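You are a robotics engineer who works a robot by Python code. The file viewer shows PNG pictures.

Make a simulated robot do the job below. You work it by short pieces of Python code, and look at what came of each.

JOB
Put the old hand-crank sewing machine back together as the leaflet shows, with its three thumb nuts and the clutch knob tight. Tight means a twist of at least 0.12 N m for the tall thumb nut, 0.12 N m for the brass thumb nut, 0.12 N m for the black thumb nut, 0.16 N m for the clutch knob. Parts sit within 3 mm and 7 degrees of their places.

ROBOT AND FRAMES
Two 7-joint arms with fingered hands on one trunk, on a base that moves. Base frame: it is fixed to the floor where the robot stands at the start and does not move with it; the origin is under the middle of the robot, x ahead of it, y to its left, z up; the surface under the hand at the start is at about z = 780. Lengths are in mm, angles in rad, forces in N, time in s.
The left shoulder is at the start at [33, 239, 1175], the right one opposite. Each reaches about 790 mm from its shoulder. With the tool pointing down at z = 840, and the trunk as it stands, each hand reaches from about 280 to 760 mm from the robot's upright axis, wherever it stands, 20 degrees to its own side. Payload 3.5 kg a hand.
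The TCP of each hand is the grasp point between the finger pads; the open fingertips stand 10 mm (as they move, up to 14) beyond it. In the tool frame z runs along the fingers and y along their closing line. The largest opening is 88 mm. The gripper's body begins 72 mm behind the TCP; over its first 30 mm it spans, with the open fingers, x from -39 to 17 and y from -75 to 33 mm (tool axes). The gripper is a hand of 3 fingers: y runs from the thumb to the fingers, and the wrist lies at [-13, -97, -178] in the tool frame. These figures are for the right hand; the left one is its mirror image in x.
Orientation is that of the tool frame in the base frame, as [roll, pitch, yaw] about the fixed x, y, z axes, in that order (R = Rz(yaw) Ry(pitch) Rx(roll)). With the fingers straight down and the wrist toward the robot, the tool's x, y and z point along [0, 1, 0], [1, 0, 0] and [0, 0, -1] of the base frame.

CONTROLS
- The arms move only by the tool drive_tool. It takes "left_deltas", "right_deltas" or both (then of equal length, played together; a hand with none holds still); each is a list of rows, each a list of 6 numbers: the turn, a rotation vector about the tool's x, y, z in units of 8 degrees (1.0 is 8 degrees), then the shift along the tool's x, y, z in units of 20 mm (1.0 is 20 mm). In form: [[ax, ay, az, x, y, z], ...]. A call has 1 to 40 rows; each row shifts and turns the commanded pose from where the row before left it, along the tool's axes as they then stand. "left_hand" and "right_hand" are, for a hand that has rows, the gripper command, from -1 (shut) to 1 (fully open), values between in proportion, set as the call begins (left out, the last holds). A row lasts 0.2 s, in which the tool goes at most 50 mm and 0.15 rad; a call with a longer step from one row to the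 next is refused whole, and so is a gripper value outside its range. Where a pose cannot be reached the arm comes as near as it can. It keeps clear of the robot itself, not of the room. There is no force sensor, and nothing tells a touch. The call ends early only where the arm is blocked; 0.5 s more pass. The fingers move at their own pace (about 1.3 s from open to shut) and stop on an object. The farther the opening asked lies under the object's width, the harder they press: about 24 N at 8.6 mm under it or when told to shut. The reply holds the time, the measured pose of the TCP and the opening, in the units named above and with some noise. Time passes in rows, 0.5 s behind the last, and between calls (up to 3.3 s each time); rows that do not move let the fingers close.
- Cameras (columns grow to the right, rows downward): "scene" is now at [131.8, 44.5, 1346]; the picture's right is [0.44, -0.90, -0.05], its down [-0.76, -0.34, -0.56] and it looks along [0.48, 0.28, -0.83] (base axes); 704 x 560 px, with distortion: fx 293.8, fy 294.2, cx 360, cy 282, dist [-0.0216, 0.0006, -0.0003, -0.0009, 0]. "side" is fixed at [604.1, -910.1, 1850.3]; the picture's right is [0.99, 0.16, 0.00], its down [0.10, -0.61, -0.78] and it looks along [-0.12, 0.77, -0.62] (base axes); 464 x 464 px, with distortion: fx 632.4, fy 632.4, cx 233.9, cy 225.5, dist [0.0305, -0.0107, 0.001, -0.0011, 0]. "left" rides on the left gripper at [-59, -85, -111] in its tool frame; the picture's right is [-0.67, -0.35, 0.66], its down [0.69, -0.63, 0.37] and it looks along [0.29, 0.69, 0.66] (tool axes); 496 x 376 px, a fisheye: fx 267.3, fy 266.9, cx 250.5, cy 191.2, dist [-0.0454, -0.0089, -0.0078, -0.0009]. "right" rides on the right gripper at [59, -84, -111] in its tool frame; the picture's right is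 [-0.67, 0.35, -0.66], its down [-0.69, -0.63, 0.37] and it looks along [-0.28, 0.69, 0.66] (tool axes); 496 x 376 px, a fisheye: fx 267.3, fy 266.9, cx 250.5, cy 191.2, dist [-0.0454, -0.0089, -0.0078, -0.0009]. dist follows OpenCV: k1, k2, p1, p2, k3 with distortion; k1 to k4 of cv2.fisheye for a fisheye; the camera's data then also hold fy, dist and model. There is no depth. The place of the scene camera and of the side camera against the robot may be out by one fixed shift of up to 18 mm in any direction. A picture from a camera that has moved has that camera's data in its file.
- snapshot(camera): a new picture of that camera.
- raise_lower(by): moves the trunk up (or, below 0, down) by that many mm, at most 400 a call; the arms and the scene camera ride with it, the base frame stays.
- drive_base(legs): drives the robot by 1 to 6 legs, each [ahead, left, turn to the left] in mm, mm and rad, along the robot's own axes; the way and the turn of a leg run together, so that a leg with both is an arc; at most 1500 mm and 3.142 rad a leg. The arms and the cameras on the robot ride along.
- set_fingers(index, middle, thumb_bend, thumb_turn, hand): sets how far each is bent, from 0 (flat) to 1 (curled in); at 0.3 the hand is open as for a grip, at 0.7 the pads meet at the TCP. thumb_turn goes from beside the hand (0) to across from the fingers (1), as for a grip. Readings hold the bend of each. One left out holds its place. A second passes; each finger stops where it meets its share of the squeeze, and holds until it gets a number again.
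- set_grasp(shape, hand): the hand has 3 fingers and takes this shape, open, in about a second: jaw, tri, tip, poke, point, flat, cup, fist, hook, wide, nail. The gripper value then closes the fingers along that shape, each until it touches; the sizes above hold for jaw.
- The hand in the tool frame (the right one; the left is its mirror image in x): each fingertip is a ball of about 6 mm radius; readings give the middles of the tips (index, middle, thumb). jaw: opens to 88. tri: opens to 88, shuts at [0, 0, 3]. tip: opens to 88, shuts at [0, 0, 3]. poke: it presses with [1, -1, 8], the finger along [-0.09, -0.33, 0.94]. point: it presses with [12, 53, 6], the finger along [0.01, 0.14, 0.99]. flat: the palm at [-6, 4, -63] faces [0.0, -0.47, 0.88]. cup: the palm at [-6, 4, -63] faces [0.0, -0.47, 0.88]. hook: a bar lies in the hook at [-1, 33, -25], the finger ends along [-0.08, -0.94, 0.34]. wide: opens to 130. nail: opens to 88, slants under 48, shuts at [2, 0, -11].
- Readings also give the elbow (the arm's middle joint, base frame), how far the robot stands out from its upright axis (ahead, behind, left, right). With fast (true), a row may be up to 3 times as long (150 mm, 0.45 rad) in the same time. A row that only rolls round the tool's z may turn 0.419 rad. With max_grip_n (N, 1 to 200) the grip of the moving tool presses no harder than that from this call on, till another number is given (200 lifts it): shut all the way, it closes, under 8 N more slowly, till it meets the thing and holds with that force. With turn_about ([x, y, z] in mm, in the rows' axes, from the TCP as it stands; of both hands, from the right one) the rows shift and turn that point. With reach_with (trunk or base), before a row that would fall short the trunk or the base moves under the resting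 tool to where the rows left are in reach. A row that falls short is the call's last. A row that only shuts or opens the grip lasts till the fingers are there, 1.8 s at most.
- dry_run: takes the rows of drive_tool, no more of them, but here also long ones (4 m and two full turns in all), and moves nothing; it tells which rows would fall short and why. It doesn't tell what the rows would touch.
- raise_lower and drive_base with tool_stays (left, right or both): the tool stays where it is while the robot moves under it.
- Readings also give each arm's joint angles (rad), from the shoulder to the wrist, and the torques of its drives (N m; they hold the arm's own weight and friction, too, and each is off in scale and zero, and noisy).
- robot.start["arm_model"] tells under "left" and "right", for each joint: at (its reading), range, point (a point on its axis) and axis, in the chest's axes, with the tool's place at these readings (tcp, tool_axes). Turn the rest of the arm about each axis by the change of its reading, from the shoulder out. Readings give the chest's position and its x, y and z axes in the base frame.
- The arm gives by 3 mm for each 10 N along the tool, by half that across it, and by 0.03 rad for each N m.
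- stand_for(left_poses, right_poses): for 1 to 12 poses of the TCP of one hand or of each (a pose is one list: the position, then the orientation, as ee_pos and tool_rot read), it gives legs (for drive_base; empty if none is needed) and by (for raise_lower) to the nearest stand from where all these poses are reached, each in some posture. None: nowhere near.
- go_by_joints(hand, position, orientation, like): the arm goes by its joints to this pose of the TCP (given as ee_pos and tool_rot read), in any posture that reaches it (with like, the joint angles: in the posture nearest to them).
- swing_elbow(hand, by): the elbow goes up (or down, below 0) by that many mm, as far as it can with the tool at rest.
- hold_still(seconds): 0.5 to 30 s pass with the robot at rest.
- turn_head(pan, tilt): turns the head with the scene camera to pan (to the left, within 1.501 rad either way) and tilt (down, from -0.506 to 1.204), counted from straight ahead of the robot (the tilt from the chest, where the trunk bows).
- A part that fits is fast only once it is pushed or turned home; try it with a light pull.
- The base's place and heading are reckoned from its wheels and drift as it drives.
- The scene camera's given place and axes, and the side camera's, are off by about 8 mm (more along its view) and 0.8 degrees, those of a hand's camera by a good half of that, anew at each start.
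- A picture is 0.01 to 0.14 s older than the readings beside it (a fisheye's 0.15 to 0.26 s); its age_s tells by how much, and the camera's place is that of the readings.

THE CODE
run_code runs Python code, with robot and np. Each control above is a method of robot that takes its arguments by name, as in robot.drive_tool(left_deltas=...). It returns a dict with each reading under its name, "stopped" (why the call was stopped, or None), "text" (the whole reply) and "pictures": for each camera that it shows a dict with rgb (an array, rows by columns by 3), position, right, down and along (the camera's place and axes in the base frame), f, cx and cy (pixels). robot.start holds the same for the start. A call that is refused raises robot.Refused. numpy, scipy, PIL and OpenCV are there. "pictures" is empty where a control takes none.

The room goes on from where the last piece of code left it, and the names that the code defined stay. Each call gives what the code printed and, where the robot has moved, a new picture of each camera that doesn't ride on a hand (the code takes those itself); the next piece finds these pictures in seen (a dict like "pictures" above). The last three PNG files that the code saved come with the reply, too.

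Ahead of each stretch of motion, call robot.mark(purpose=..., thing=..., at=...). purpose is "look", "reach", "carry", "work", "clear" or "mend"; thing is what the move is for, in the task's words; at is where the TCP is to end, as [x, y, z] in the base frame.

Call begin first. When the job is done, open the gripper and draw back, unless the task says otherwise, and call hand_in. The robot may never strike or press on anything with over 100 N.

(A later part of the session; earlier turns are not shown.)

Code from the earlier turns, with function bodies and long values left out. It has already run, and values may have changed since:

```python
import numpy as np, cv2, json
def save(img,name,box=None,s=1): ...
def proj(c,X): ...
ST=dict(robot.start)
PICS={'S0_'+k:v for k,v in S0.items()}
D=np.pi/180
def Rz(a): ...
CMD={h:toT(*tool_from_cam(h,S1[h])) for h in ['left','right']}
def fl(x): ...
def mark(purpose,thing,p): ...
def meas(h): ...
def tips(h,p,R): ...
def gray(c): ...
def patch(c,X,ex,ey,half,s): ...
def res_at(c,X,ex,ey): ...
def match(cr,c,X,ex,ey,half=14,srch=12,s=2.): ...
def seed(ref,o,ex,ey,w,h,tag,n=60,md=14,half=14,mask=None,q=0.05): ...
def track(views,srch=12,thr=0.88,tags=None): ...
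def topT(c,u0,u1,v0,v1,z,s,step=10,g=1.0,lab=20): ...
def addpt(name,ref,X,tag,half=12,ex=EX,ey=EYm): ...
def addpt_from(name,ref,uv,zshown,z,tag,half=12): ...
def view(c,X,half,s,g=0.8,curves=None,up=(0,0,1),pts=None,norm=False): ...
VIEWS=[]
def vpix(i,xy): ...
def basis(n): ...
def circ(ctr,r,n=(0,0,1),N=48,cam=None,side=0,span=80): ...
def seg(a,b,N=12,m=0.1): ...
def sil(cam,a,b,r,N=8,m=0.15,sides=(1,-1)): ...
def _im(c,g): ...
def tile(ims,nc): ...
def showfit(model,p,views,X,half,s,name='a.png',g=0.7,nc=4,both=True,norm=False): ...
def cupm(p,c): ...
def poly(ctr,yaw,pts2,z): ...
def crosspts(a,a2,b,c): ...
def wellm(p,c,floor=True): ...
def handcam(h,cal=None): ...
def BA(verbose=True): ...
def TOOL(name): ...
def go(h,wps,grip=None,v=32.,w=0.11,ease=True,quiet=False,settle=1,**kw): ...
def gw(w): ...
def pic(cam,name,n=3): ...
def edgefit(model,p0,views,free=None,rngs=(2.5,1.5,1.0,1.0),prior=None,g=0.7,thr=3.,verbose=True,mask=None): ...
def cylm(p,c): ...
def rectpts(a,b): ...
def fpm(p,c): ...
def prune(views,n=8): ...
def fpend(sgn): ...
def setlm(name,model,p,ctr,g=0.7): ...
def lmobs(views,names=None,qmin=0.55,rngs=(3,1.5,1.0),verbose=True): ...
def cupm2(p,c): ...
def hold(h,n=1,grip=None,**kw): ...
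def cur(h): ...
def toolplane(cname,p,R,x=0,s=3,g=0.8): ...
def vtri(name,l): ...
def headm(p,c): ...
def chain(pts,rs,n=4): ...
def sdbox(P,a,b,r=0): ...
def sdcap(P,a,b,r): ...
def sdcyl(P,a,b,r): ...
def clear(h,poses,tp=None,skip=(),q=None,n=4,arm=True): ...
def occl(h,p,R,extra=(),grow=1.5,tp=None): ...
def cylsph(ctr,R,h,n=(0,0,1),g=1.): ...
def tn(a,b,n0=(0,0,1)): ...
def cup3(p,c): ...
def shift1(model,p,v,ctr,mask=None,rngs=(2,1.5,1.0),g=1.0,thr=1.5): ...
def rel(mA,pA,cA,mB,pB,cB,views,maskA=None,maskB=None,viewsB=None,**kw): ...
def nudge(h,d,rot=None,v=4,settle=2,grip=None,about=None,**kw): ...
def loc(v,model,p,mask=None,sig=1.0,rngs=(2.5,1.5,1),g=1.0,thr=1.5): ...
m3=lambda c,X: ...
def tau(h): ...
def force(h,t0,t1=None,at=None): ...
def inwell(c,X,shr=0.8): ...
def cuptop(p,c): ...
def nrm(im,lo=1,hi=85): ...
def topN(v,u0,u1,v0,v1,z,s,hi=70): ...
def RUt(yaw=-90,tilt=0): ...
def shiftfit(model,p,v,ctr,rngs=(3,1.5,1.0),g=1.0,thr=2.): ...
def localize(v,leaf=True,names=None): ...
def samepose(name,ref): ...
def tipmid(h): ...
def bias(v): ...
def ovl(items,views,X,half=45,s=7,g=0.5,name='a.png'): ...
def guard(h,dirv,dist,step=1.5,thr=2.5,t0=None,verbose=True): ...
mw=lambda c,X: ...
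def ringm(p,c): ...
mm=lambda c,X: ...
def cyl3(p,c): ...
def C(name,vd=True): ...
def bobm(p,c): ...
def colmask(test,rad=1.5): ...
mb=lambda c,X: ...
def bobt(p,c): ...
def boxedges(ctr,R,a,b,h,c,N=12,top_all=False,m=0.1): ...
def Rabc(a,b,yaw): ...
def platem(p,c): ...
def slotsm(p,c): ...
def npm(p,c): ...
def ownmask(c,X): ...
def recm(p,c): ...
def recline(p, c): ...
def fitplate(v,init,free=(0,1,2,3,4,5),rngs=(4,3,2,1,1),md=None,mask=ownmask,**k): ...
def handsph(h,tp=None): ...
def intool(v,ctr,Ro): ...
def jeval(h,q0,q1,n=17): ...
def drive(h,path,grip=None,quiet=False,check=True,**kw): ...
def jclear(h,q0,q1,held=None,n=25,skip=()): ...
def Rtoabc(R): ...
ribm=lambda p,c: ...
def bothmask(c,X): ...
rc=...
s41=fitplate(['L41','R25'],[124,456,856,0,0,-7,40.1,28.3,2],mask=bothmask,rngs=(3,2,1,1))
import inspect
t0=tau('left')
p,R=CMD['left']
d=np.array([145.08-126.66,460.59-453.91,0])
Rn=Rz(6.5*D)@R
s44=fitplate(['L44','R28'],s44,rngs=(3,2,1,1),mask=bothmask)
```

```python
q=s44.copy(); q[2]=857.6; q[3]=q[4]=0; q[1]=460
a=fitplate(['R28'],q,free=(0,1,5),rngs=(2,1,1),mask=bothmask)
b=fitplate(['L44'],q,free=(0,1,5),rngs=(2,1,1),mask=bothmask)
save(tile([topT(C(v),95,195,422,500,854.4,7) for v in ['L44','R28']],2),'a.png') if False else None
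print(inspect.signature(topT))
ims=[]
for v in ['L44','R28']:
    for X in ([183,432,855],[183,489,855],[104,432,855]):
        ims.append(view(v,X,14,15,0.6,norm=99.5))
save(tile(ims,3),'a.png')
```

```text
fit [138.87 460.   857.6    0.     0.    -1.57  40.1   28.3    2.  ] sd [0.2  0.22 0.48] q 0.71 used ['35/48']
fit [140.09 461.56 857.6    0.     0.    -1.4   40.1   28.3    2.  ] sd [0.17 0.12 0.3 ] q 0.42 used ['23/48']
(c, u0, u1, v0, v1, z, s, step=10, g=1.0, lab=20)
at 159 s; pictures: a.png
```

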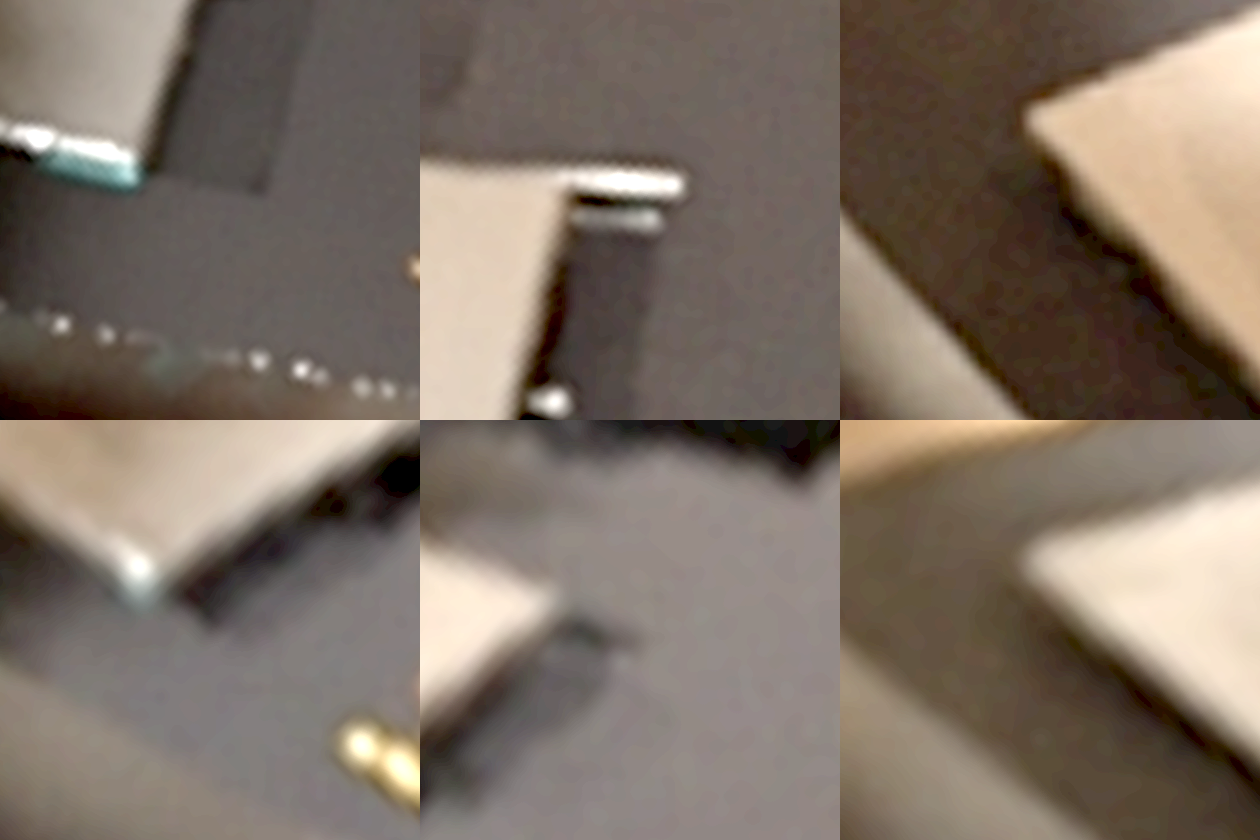

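```python
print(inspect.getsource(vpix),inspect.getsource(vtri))
n=len(VIEWS)-6
def vp(i,x,y): 
    c,o,ex,ey,s=VIEWS[i]; return c['position'], o+ex*x/s+ey*y/s
def tri2(l):
    A=np.zeros((3,3)); b=np.zeros(3); rs=[]
    for i,x,y in l:
        c,P=vp(i,x,y); d=(P-c)/np.linalg.norm(P-c); M=np.eye(3)-np.outer(d,d); A+=M; b+=M@c; rs.append((M,c))
    X=np.linalg.solve(A,b); return X,[round(float(np.linalg.norm(M@(X-c))),2) for M,c in rs]
def vz(i,x,y,z):
    c,P=vp(i,x,y); return c+(P-c)*(z-c[2])/(P[2]-c[2])
print('FR',tri2([(n,142,155),(n+3,140,570-420)]), vz(n,142,155,857.4), vz(n+3,140,150,857.4))
print('BR',tri2([(n+1,575-420,172),(n+4,568-420,600-420)]),vz(n+1,155,172,857.4), vz(n+4,148,180,857.4))
print('FL',tri2([(n+2,1022-840,110),(n+5,1018-840,560-420)]),vz(n+2,182,110,857.4), vz(n+5,178,140,857.4))
print('rFR',vz(n,268,195,854.4),vz(n+3,213,632-420,854.4))
print('rBR',vz(n+1,688-420,186,854.4),vz(n+4,640-420,640-420,854.4))
```

```text
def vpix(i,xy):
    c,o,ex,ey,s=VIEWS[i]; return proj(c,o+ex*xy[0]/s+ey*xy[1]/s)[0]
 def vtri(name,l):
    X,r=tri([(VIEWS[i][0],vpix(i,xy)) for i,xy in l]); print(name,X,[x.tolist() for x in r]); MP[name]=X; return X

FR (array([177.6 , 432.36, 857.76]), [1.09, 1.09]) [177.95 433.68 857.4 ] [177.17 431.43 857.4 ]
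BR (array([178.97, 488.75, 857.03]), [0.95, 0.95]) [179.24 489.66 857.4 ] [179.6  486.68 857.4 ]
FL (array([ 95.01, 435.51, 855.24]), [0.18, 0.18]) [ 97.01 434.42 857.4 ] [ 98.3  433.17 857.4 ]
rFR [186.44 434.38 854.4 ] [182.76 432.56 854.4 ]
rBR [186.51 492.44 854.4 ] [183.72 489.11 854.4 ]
at 159 s; pictures: none, as the robot has not moved
```

```python
p,R=CMD['left']
go('left',[(p+[2.5,0.4,-0.5],Rz(2.6*D)@R,1.2),(p+[6.2,0.4,-1.8],None,1.2)],w=0.03,ease=False,settle=2)
print(force('left',t0),ST['left_fingertips'], tips('left',*meas('left')))
pic('left','L45'); pic('right','R29'); samepose('R29','R4')
s45=s41.copy(); s45[:6]=[145.1,460.6,854.6,0,0,0.5]
ovl([(platem,s45,None)],['L45','R29'],[143,460,856],half=55,s=6,g=0.6,name='b.png')
ims=[]
for v in ['L45','R29']:
    for X in ([183,432,855],[183,489,855],[104,432,855]):
        ims.append(view(v,X,14,15,0.6,norm=99.5))
save(tile(ims,3),'a.png')
```

```text
left t 161.1 pos [146.06 462.33 865.9 ] err [-0.46  0.65 -0.2 ] rot err deg [-0.33  0.04 -0.11] w 2.2 q [1.627, 0.342, -1.733, 1.808, 1.244, -1.733, 2.621] elb [-115.  387. 1162.] chest z 1174.0
[-3.   -0.23  0.08] [[-8.4, 6.1, 2.9], [7.4, 6.9, 4.5], [-0.4, -9.8, 2.4]] [[154.12 469.08 863.5 ]
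 [138.29 469.18 861.98]
 [146.96 452.79 862.71]]
at 161 s; pictures: scene, side, b.png, a.png
```

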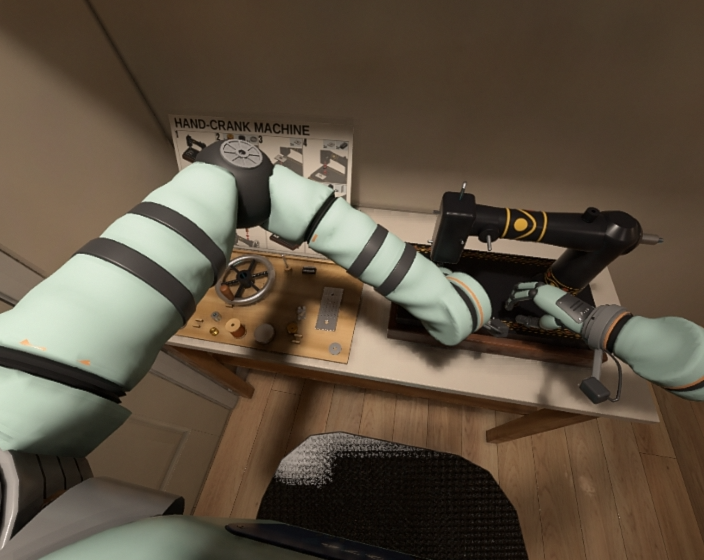

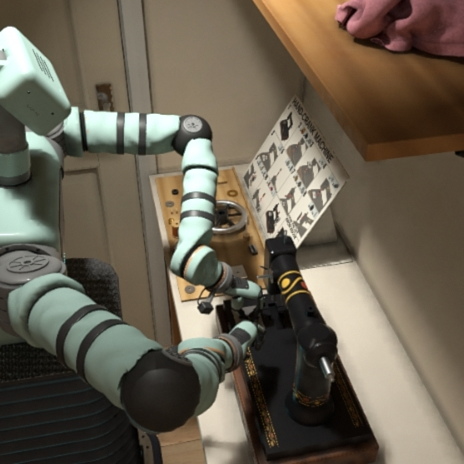

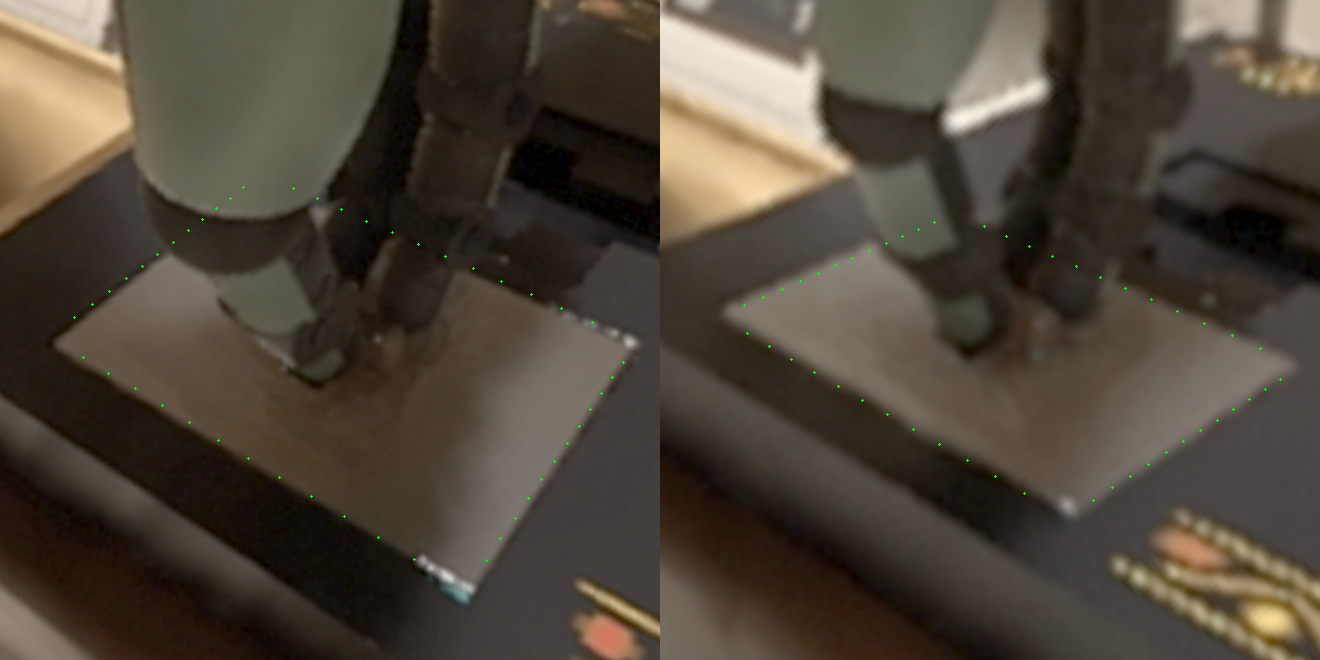

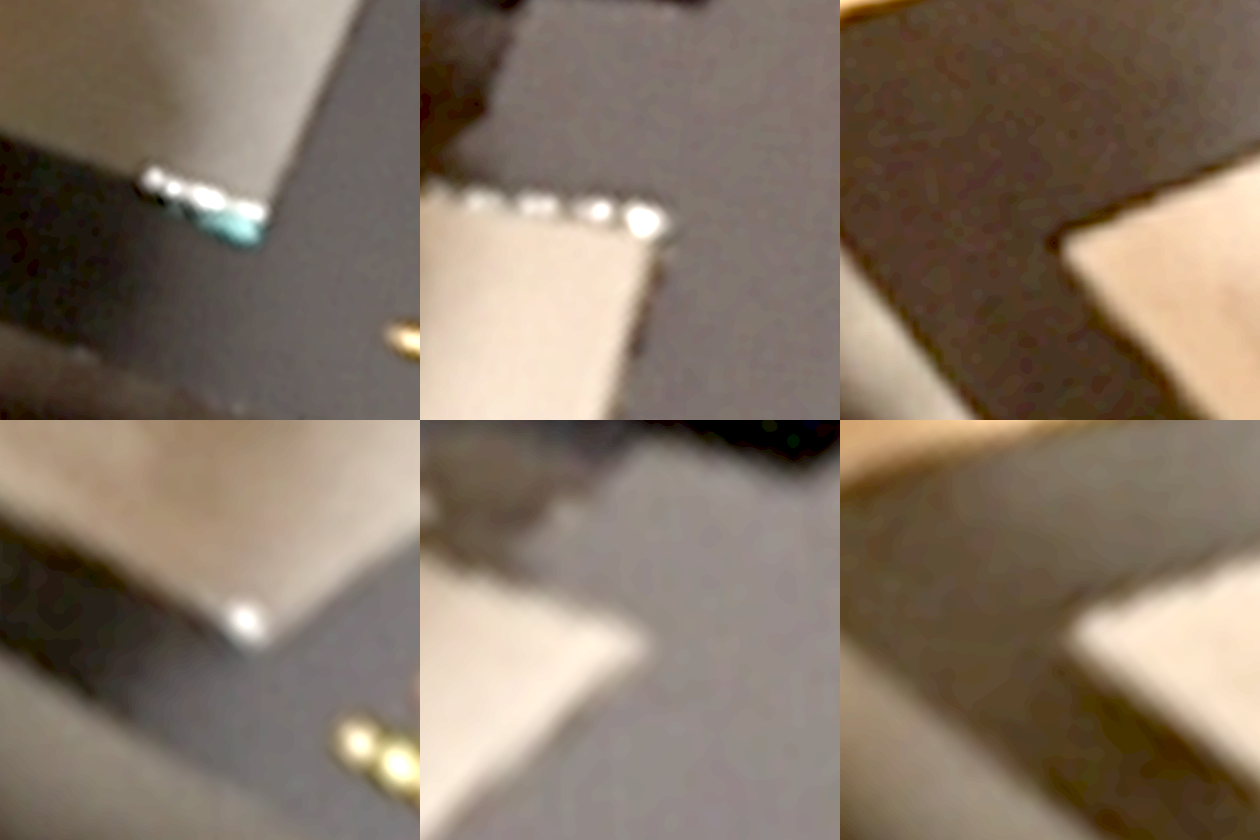

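```python
a=fitplate(['R29'],s45,free=(0,1,3,4,5),rngs=(2,1,1),mask=bothmask)
a=fitplate(['R29'],s45,free=(0,1,5),rngs=(2,1,1),mask=bothmask)
a=fitplate(['L45'],s45,free=(0,1,2,3,4,5),rngs=(2,1,1),mask=bothmask)
a=fitplate(['L45','R29'],s45,free=(0,1,2,3,4,5),rngs=(2,1,1),mask=bothmask)
save(tile([view(v,[175,435,855],22,14,0.6,norm=99.5) for v in ['L44','L45','R28','R29']],2),'a.png')
```

```text
fit [144.3  461.54 854.6   -0.39   1.17   1.92  40.1   28.3    2.  ] sd [0.22 0.25 0.44 0.3  0.61] q 0.73 used ['36/48']
fit [144.8  461.64 854.6    0.     0.     0.5   40.1   28.3    2.  ] sd [0.3  0.23 0.59] q 0.48 used ['35/48']
fit [145.25 460.76 853.42  -0.19  -0.07   1.35  40.1   28.3    2.  ] sd [0.24 0.45 0.63 0.75 0.69 0.33] q 0.62 used ['32/48']
fit [145.74 459.34 855.93  -0.63   0.47   1.62  40.1   28.3    2.  ] sd [0.14 0.23 0.23 0.42 0.29 0.28] q 0.53 used ['30/48', '36/48']
at 161 s; pictures: a.png
```

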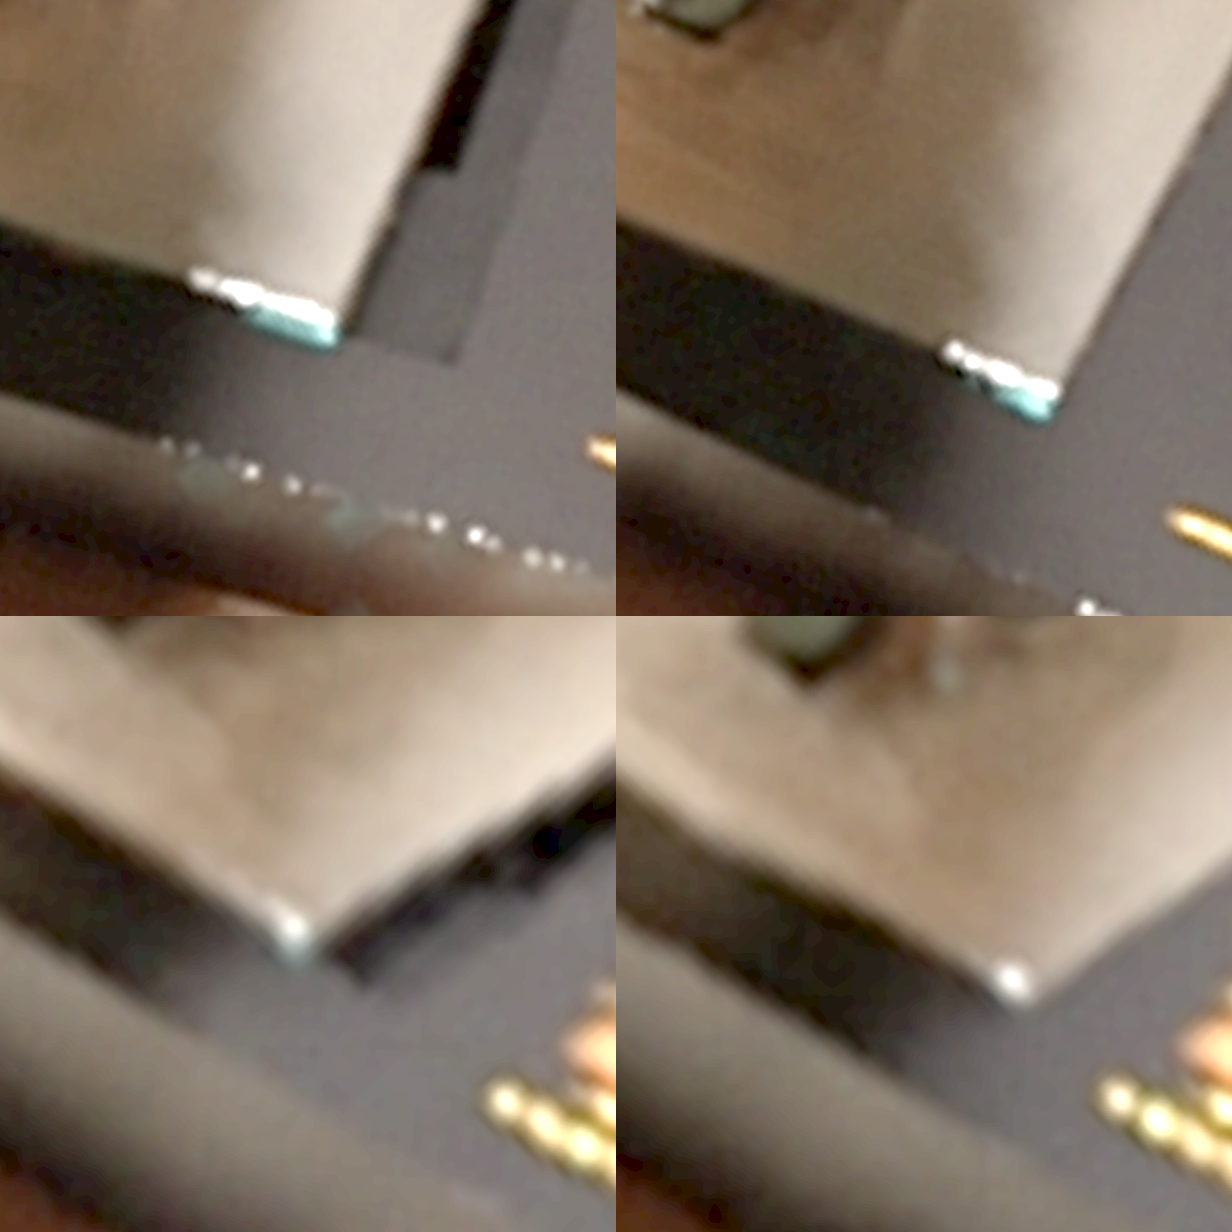

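```python
mark('work','slide plate',CMD['left'][0]+[-0.8,0,-2])
nudge('left',[-0.8,0,-2.0],v=1.0,settle=1); print(force('left',t0))
p,R=CMD['left']
mark('clear','slide plate',p+[-10,-15,40])
go('left',[(p+[0,0,3],None,1.5),(p+[0,0,16],None,6),(p+[-10,-15,40],Rz(-3*D)@R,12)],grip=gw(24),settle=2)
pic('left','L46'); pic('right','R30'); samepose('R30','R4')
save(tile([view(v,[145,500,854],55,6,0.55) for v in ['L46','R30']],2),'a.png')
a=fitplate(['L46','R30'],s45,free=(0,1,2,3,4,5),rngs=(2,1,1),mask=bothmask)
print(list(PICS.keys()))
```

```text
left t 162.0 pos [145.96 462.05 865.7 ] err [0.24 0.37 1.6 ] rot err deg [-0.32 -0.07 -0.17] w 2.2 q [1.648, 0.342, -1.749, 1.813, 1.25, -1.717, 2.63] elb [-116.  385. 1167.] chest z 1173.1
[-2.51  0.68  3.24]
left t 165.4 pos [136.28 446.45 901.9 ] err [ 0.56 -0.23 -2.2 ] rot err deg [0.13 0.06 0.26] w 25.9 q [1.714, 0.422, -1.717, 1.963, 1.306, -1.765, 2.644] elb [-133.  390. 1195.] chest z 1173.1
fit [145.49 461.16 854.51  -0.45  -0.13   0.63  40.1   28.3    2.  ] sd [0.12 0.24 0.22 0.3  0.24 0.31] q 0.70 used ['40/48', '48/48']
['S0_scene', 'S0_side', 'S0_left', 'S0_right', 'S1_scene', 'S1_left', 'S1_right', 'L1', 'L2', 'R1', 'L3', 'S2_scene', 'L4', 'R2', 'L5', 'R3', 'L6', 'R4', 'L7', 'R5', 'L8', 'R6', 'S3_scene', 'S3_side', 'L9', 'R7', 'L10', 'R8', 'L11', 'R9', 'L12', 'R10', 'L13', 'R11', 'L14', 'R12', 'L15', 'R13', 'L16', 'R14', 'L17', 'R15', 'L18', 'R16', 'S4_side', 'S4_scene', 'L19', 'L20', 'R17', 'S5_side', 'S5_scene', 'L21', 'L22', 'L23', 'R18', 'L24', 'R19', 'L25', 'R20', 'L26', 'R21', 'L27', 'L28', 'L29', 'S6_scene', 'S6_side', 'L30', 'S7_side', 'L31', 'L32', 'L33', 'L34', 'L35', 'R22', 'L36', 'L37', 'R23', 'S8_scene', 'S8_side', 'L38', 'S9_scene', 'L39', 'L40', 'R24', 'L41', 'R25', 'L42', 'R26', 'L43', 'R27', 'L44', 'R28',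 'L45', 'R29', 'L46', 'R30']
at 165 s; pictures: scene, side, a.png
```

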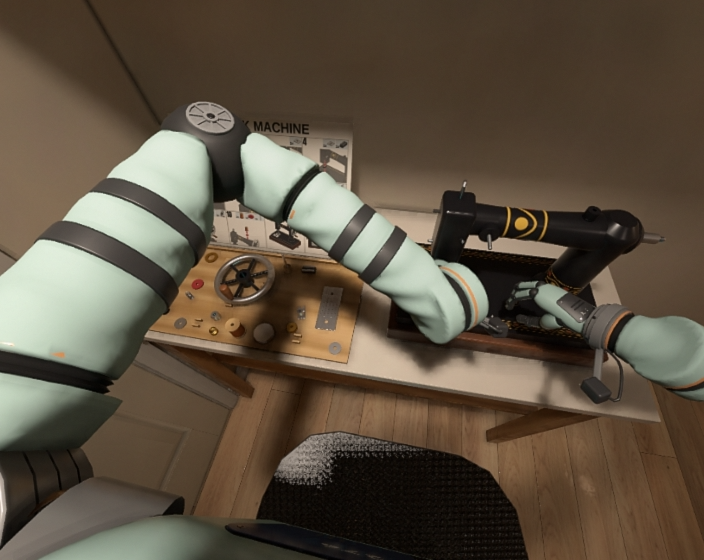

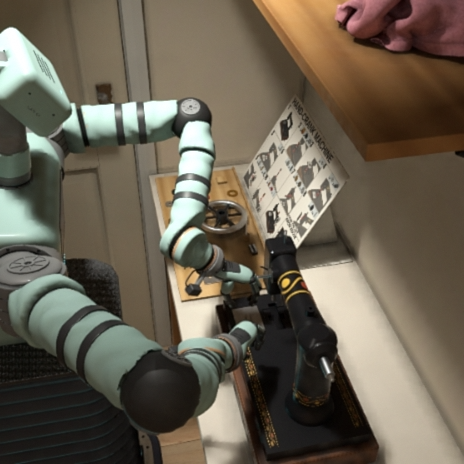

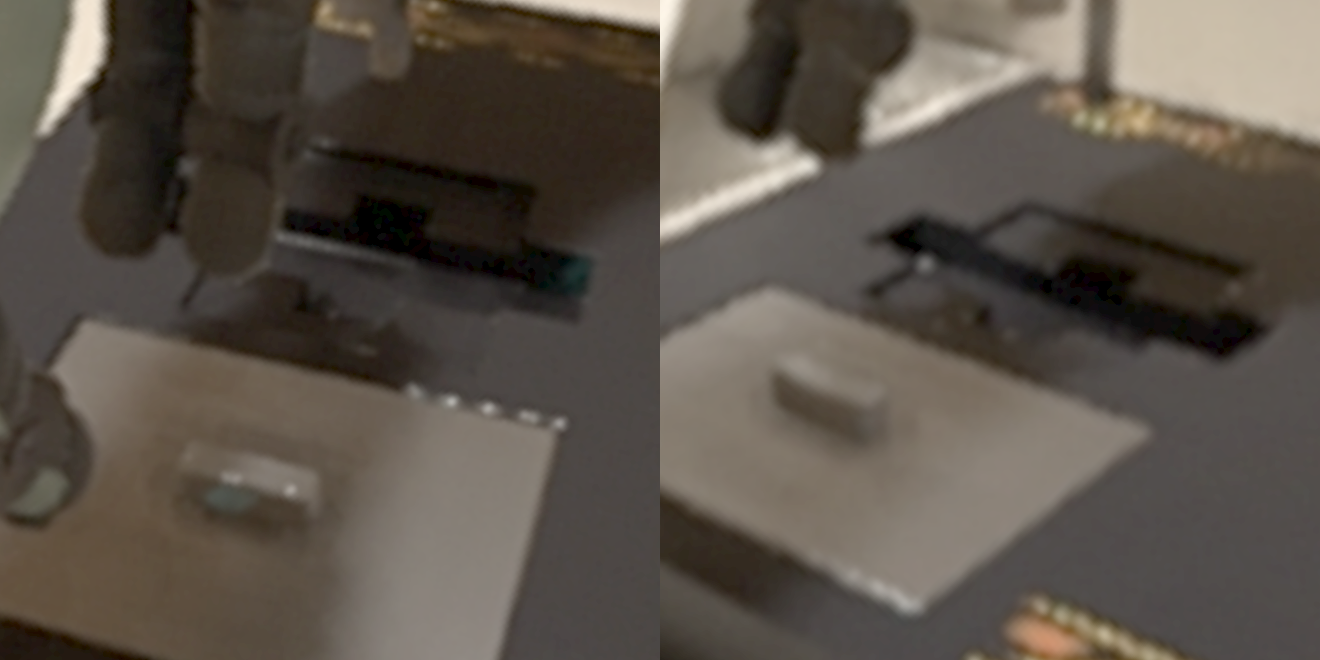

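```python
def best(X,cams=('left','right'),n=8,maxang=68):
    o=[]
    for k in PICS:
        try: c=C(k)
        except Exception as e: continue
        if c.get('cam') not in cams: continue
        d=np.array(X)-c['position']; r=np.linalg.norm(d); ang=np.degrees(np.arccos(d@c['along']/r))
        px=proj(c,np.array([X],float))[0]; H,Wd=c['rgb'].shape[:2]
        if ang<maxang and 5<px[0]<Wd-5 and 5<px[1]<H-5:
            m=ownmask(c,np.array([X],float))[0] if c.get('cam') in CMD else 1
            if m>0: o.append((round(r),k,round(ang),c['position'].round()))
    return sorted(o,key=lambda x:x[0])[:n]
X=[-147,545,795]
b=best(X,n=12); print(b)
save(tile([view(k,X,28,7,0.7) for _,k,_,_ in b[:8]],4),'a.png')
X=[145,523,852]
b=best(X,n=40); print([(x[0],x[1]) for x in b])
save(tile([view(k,X,42,5,0.5,norm=97) for _,k,_,_ in b[:12]],4),'b.png')
```

```text
[(156, 'L6', 46, array([-141.,  491.,  941.])), (253, 'L4', 10, array([-116.,  391.,  993.])), (253, 'L5', 10, array([-116.,  391.,  993.])), (254, 'L3', 10, array([-114.,  390.,  994.])), (282, 'L35', 34, array([-226.,  376., 1007.])), (291, 'L39', 31, array([ 43., 349., 897.])), (292, 'L38', 30, array([ 32., 347., 914.])), (306, 'L2', 60, array([-173.,  531., 1099.])), (413, 'L43', 40, array([174., 356., 972.])), (415, 'L42', 40, array([176., 355., 973.])), (427, 'L44', 37, array([199., 368., 972.])), (430, 'L40', 39, array([200., 364., 973.]))]
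[(195, 'L37'), (203, 'L44'), (207, 'L43'), (210, 'L42'), (218, 'L38'), (235, 'L46'), (294, 'L7'), (294, 'L8'), (301, 'L6'), (303, 'R2'), (303, 'R3'), (303, 'R4'), (303, 'R5'), (303, 'R6'), (303, 'R7'), (303, 'R8'), (303, 'R9'), (303, 'R10'), (303, 'R11'), (303, 'R12'), (303, 'R13'), (303, 'R14'), (303, 'R15'), (303, 'R16'), (303, 'R17'), (303, 'R18'), (303, 'R19'), (303, 'R20'), (303, 'R21'), (303, 'R22'), (303, 'R23'), (303, 'R24'), (303, 'R25'), (303, 'R26'), (303, 'R27'), (303, 'R28'), (303, 'R29'), (303, 'R30'), (305, 'R1'), (376, 'L36')]
at 165 s; pictures: a.png, b.png
```

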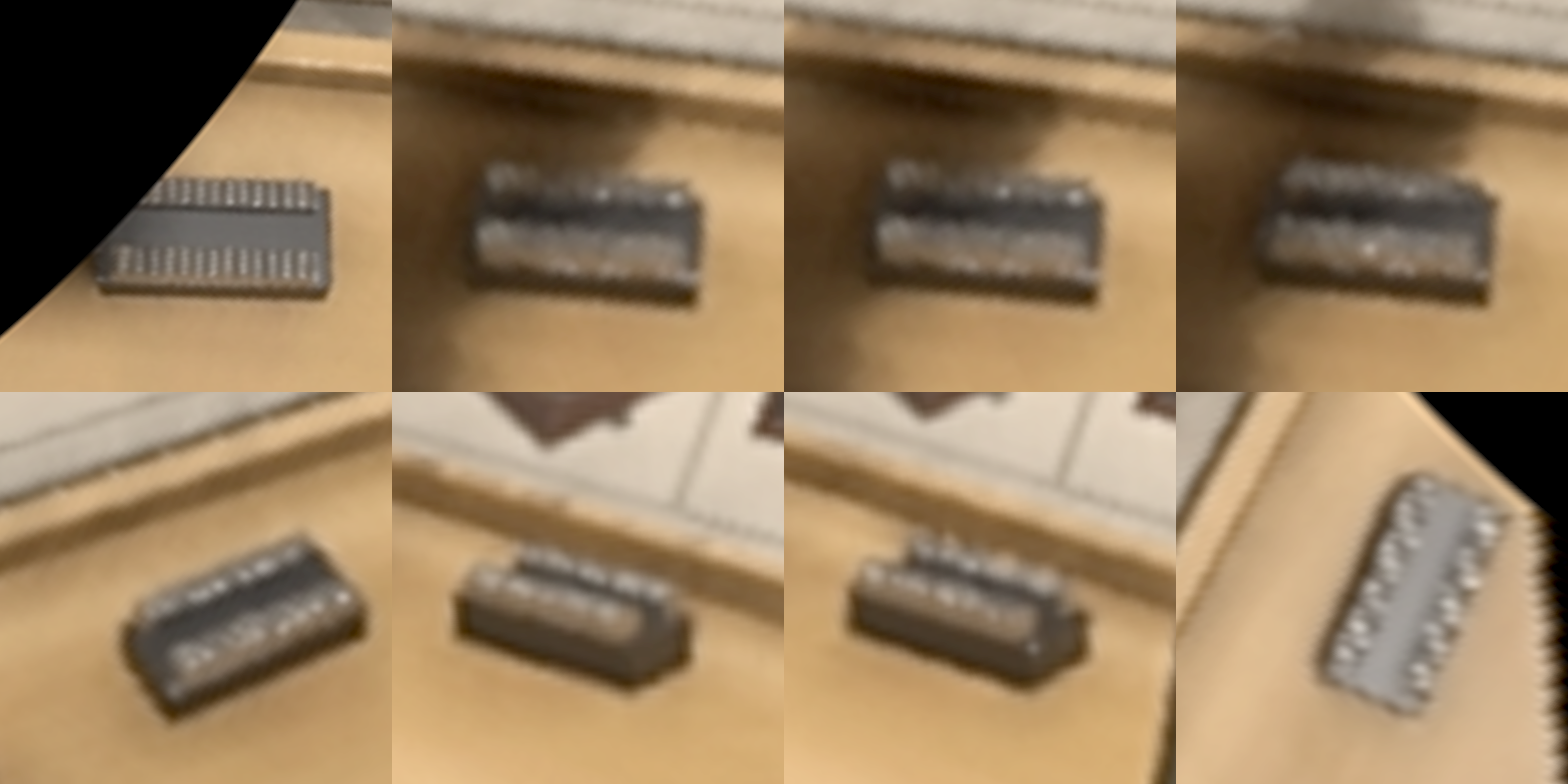

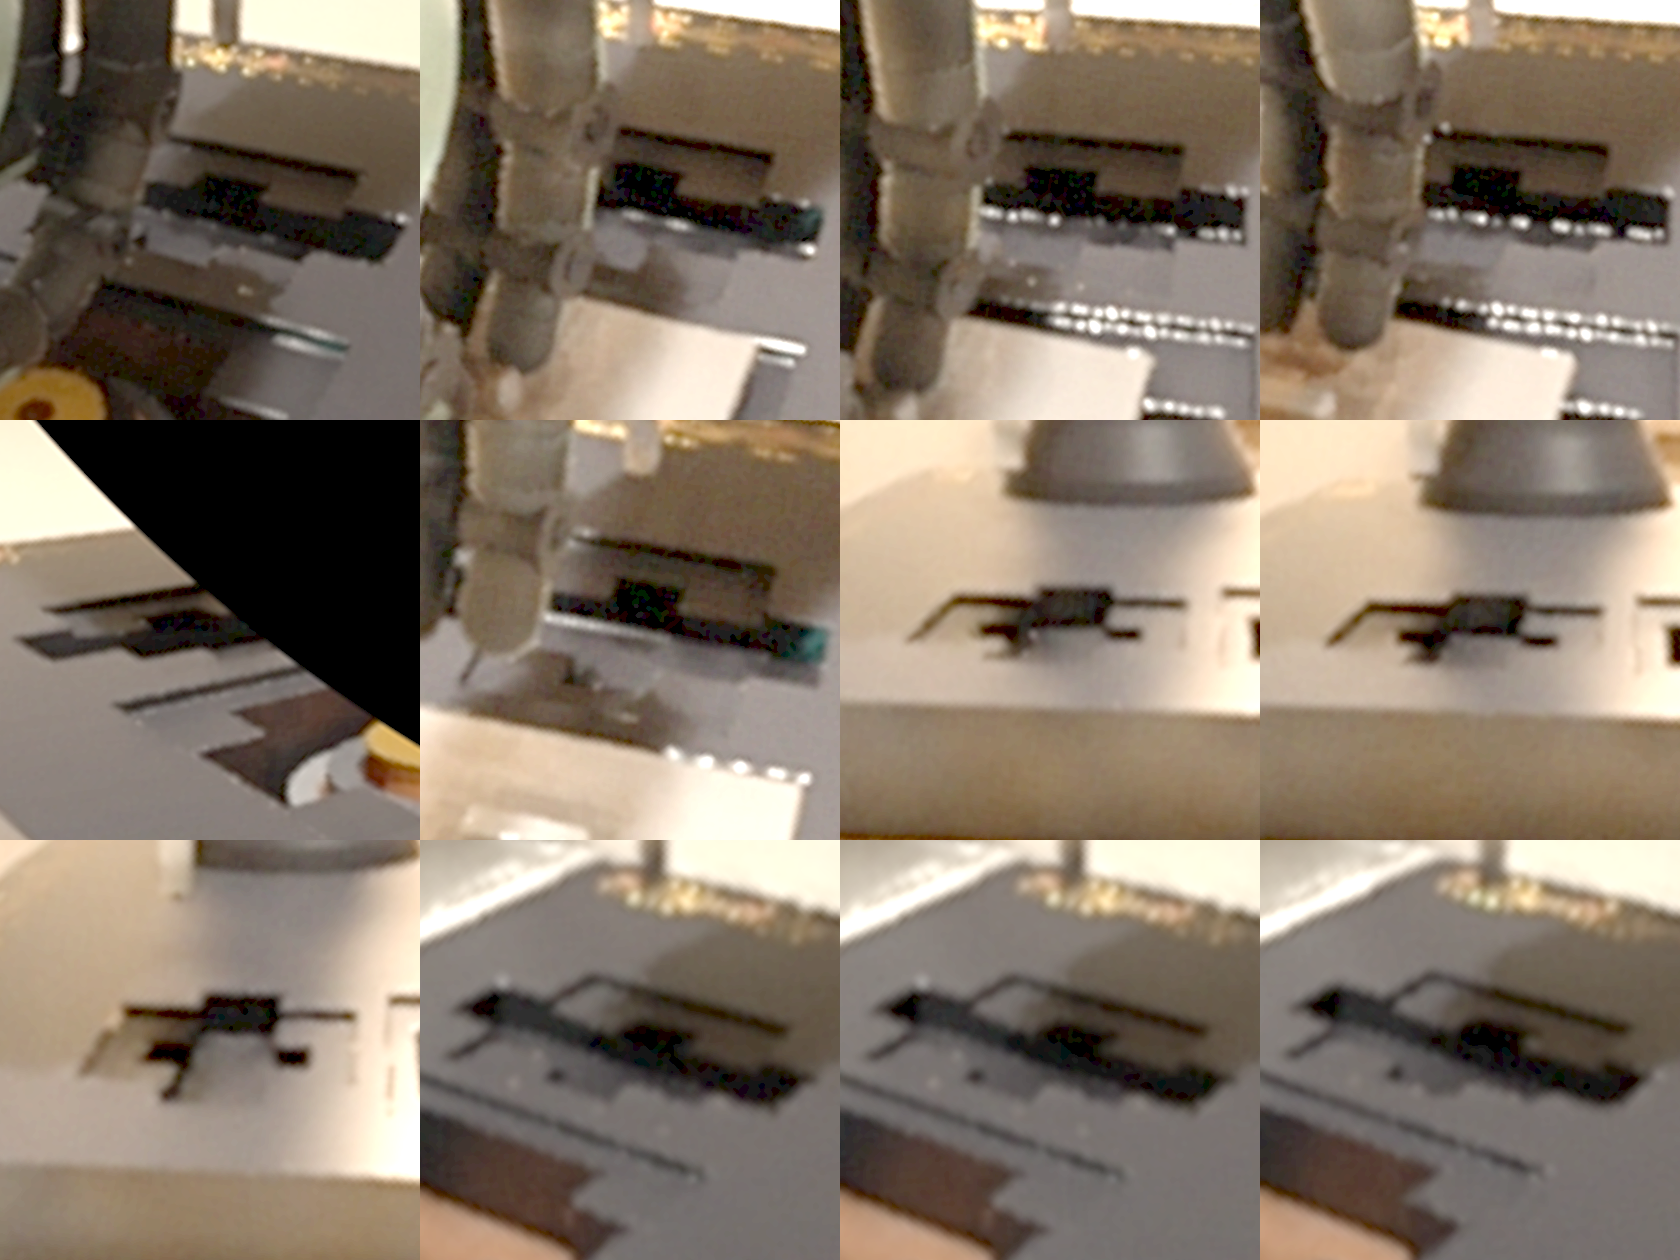

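```python
def pkh(p,P):
    cu,cv_,z,yaw,a,b,d1,sa,sb,pa,pb,d2=p[:12]
    Q=(P-[cu,cv_,0])@Rz(yaw*D); x=abs(Q[...,0]); y=abs(Q[...,1]); h=np.full(x.shape,z)
    h=np.where((x<a)&(y<b),z-d1,h); h=np.where(((x<sa)&(y<sb))|((x<pa)&(y<pb)),z-d2,h); return h
def pkedges(p):
    cu,cv_,z,yaw,a,b,d1,sa,sb,pa,pb,d2=p[:12]; E=[]
    for sx in(1,-1):
        for sy in(1,-1):
            f=lambda x,y,d:np.array([sx*x,sy*y,-d])
            for d in(0,d1): E+=[(f(0,b,d),f(a,b,d)),(f(a,b,d),f(a,sb,d))]
            for d in(0,d2): E+=[(f(a,sb,d),f(sa,sb,d)),(f(sa,sb,d),f(sa,0,d))]
            for d in(d1,d2): E+=[(f(pa,sb,d),f(a,sb,d)),(f(pa,sb,d),f(pa,pb,d)),(f(pa,pb,d),f(0,pb,d))]
    R=Rz(yaw*D); o=np.array([cu,cv_,z]); return [(R@A+o,R@B+o) for A,B in E]
def pkm(p,c): return [seg(A,B,6,0.12) for A,B in pkedges(p)]
def pkvis(p):
    def m(c,X):
        d=c['position']-X; d/=np.linalg.norm(d,axis=1,keepdims=True); t=np.arange(0.3,40,0.3)
        P=X[:,None]+[0,0,0.02]+d[:,None]*t[None,:,None]
        vis=(P[...,2]>=pkh(p,P)).all(1)
        return vis*bothmask(c,X)
    return m
pk=np.array([145,523,854.4,0.5,25.8,25.8,2.6,38.5,8.5,8,17,8.])
ovl([(pkm,pk,pkvis(pk))],['L46','R4','L6','L37'],[145,523,852],half=44,s=8,g=0.5,name='a.png')
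```

```text
at 165 s; pictures: a.png
```

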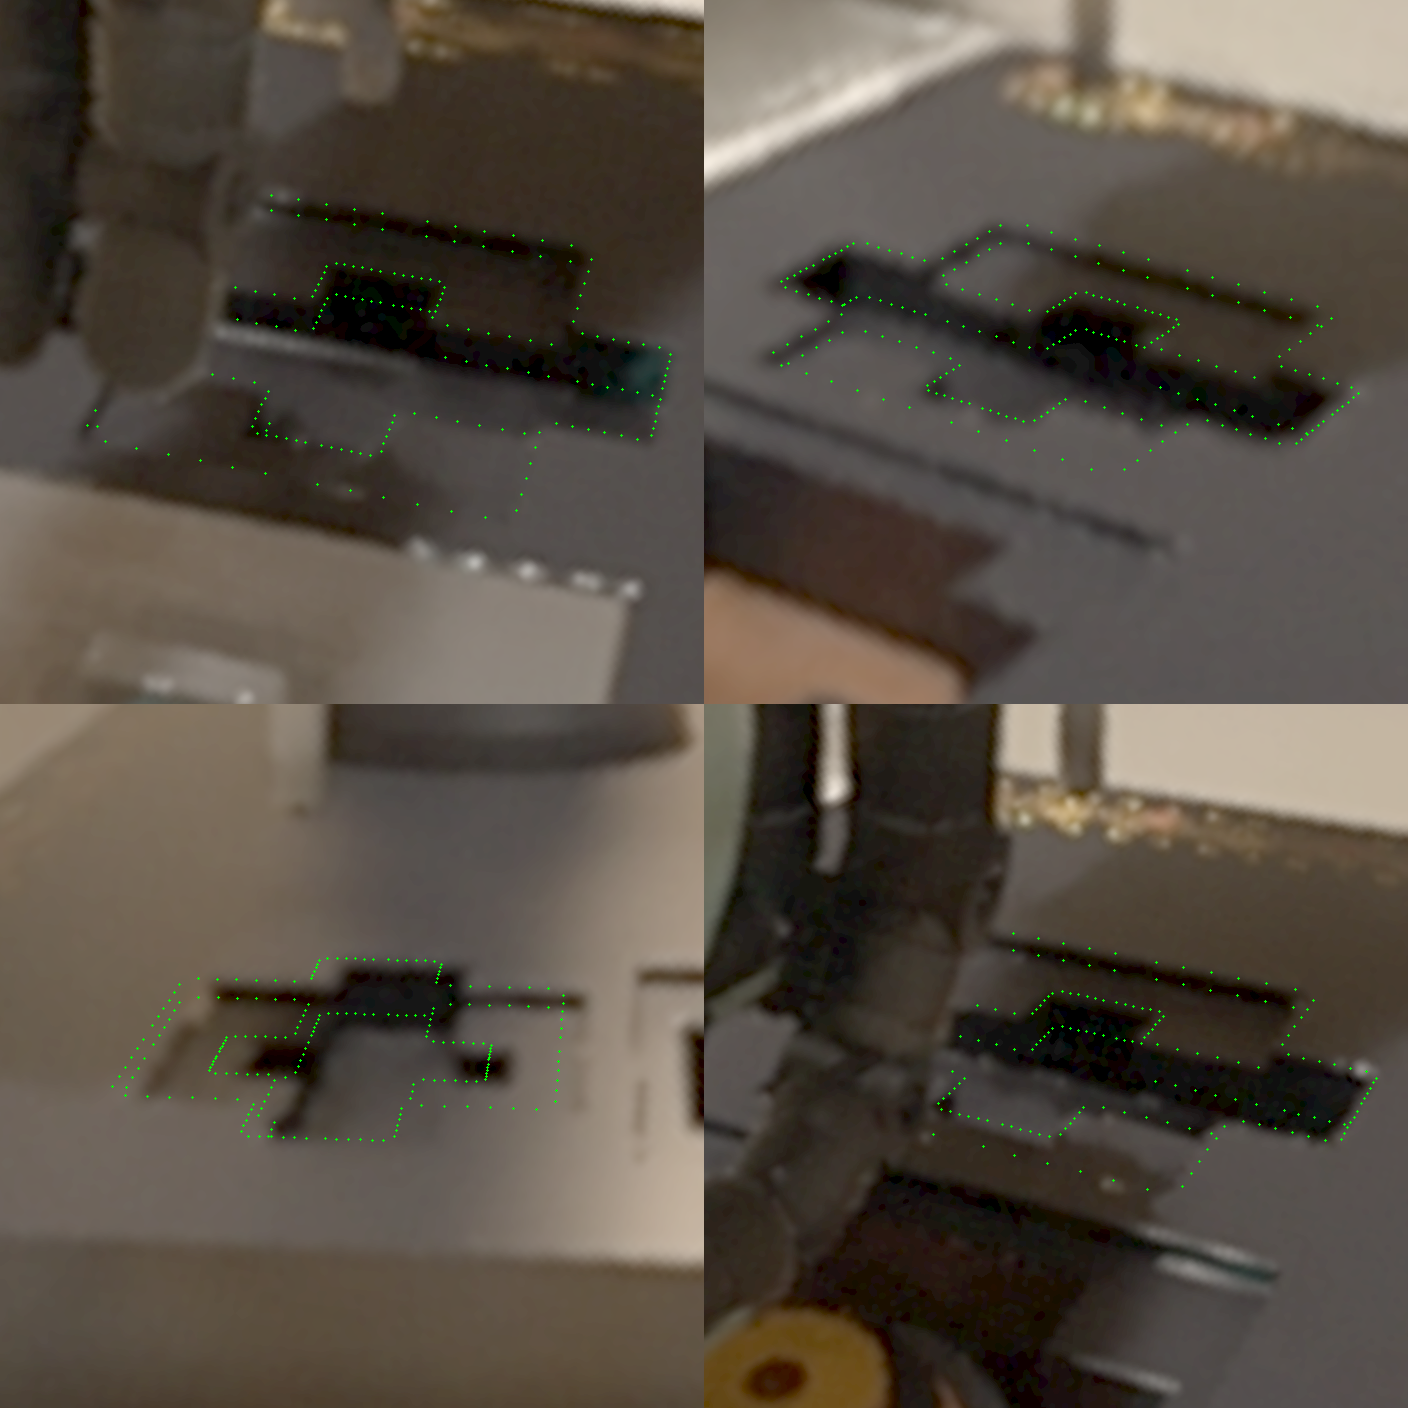

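```python
pk[1]=521; pk[0]=144.5
for it in range(2):
    pk=edgefit(pkm,pk,['R4','R12','R30','L6','L8','L46','L37'],free=[0,1,2,4,5,6,7,8,9,10,11],rngs=(1.5,1,1),g=0.6,thr=1.5,mask=pkvis(pk),prior=[3,3,.5,1,1,1,.5,2,2,1,1,2])
ovl([(pkm,pk,pkvis(pk))],['L46','R4','L6','L37'],[145,523,852],half=44,s=8,g=0.5,name='a.png')
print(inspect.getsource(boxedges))
def dogm(p,c):
    # p: centre of the base's underside, roll,pitch,yaw, half length, half width, base height, ridge half length, ridge height
    R=Rabc(*p[3:6]); o=np.array(p[:3]); hl,hw,hb,rl,rh=p[6:11]; E=[]
    cl=(c['position']-o)@R; sx=np.sign(cl[0]); sy=np.sign(cl[1]); T=lambda *x:o+R@np.array(x,float)
    add=lambda A,B,n=8:E.append(seg(T(*A),T(*B),n,0.1))
    add((-hl,sy*hw,0),(hl,sy*hw,0),12); add((-rl,sy*hw,hb),(rl,sy*hw,hb),12)
    add((-rl,-sy*(hw-.3),hb+rh),(rl,-sy*(hw-.3),hb+rh),12)
    if abs(cl[0])>hl: add((sx*hl,-hw,0),(sx*hl,hw,0)); add((sx*hl,-sy*hw,0),(sx*hl,-sy*hw,hb),4)
    else: add((sx*hl,-hw,hb),(sx*hl,hw,hb))
    add((-sx*hl,sy*hw,0),(-sx*hl,sy*hw,hb),4)
    if abs(cl[0])<abs(cl[1]) or abs(cl[0])<cl[2]*0.5: add((-sx*hl,sy*hw,hb),(-sx*hl,0,hb),5)
    return E
dog=np.array([-146,542,788.8,0,0,0,16.3,7.3,5.5,14,3.5])
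vs=['L6','L4','L3','L35','L39','L38']
dog=edgefit(dogm,dog,vs,free=[0,1,2,5,6,7,8,10],rngs=(3,2,1.5,1,1),g=1,thr=1.5,mask=ownmask,prior=[3,3,1,1,1,5,1,1,1,1,1])
ims=[view(v,dog[:3]+[0,0,4],26,8,0.8,curves=dogm(dog,C(v))) for v in vs]; save(tile(ims,3),'b.png')
```

```text
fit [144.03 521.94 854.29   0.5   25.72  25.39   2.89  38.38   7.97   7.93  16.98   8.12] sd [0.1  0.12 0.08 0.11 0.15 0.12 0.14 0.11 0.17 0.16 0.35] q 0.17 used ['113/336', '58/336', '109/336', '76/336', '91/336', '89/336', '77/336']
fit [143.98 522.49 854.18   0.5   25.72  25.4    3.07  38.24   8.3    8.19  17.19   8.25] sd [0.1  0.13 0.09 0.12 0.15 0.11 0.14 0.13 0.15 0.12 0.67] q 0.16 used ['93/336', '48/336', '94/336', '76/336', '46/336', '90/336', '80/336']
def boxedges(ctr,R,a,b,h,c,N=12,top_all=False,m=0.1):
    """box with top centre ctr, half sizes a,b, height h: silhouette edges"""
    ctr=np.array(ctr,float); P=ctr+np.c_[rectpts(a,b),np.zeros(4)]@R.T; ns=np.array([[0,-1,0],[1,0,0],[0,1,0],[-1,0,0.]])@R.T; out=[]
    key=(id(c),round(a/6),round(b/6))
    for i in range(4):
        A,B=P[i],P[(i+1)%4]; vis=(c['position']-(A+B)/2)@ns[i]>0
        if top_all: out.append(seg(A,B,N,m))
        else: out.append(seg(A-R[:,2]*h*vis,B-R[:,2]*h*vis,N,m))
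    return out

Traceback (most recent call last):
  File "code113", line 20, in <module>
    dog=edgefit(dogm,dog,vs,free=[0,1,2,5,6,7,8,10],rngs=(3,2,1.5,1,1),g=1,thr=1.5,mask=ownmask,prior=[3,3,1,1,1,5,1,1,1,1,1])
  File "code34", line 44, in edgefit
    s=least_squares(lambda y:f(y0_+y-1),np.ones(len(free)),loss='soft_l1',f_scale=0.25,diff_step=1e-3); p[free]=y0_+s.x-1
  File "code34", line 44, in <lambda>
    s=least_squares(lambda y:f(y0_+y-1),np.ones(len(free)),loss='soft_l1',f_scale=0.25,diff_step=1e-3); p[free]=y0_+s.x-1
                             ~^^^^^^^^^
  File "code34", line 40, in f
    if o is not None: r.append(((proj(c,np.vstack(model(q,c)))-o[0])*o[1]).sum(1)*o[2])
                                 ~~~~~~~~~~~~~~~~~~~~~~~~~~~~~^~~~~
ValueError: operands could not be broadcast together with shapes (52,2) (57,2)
at 165 s; pictures: a.png
```

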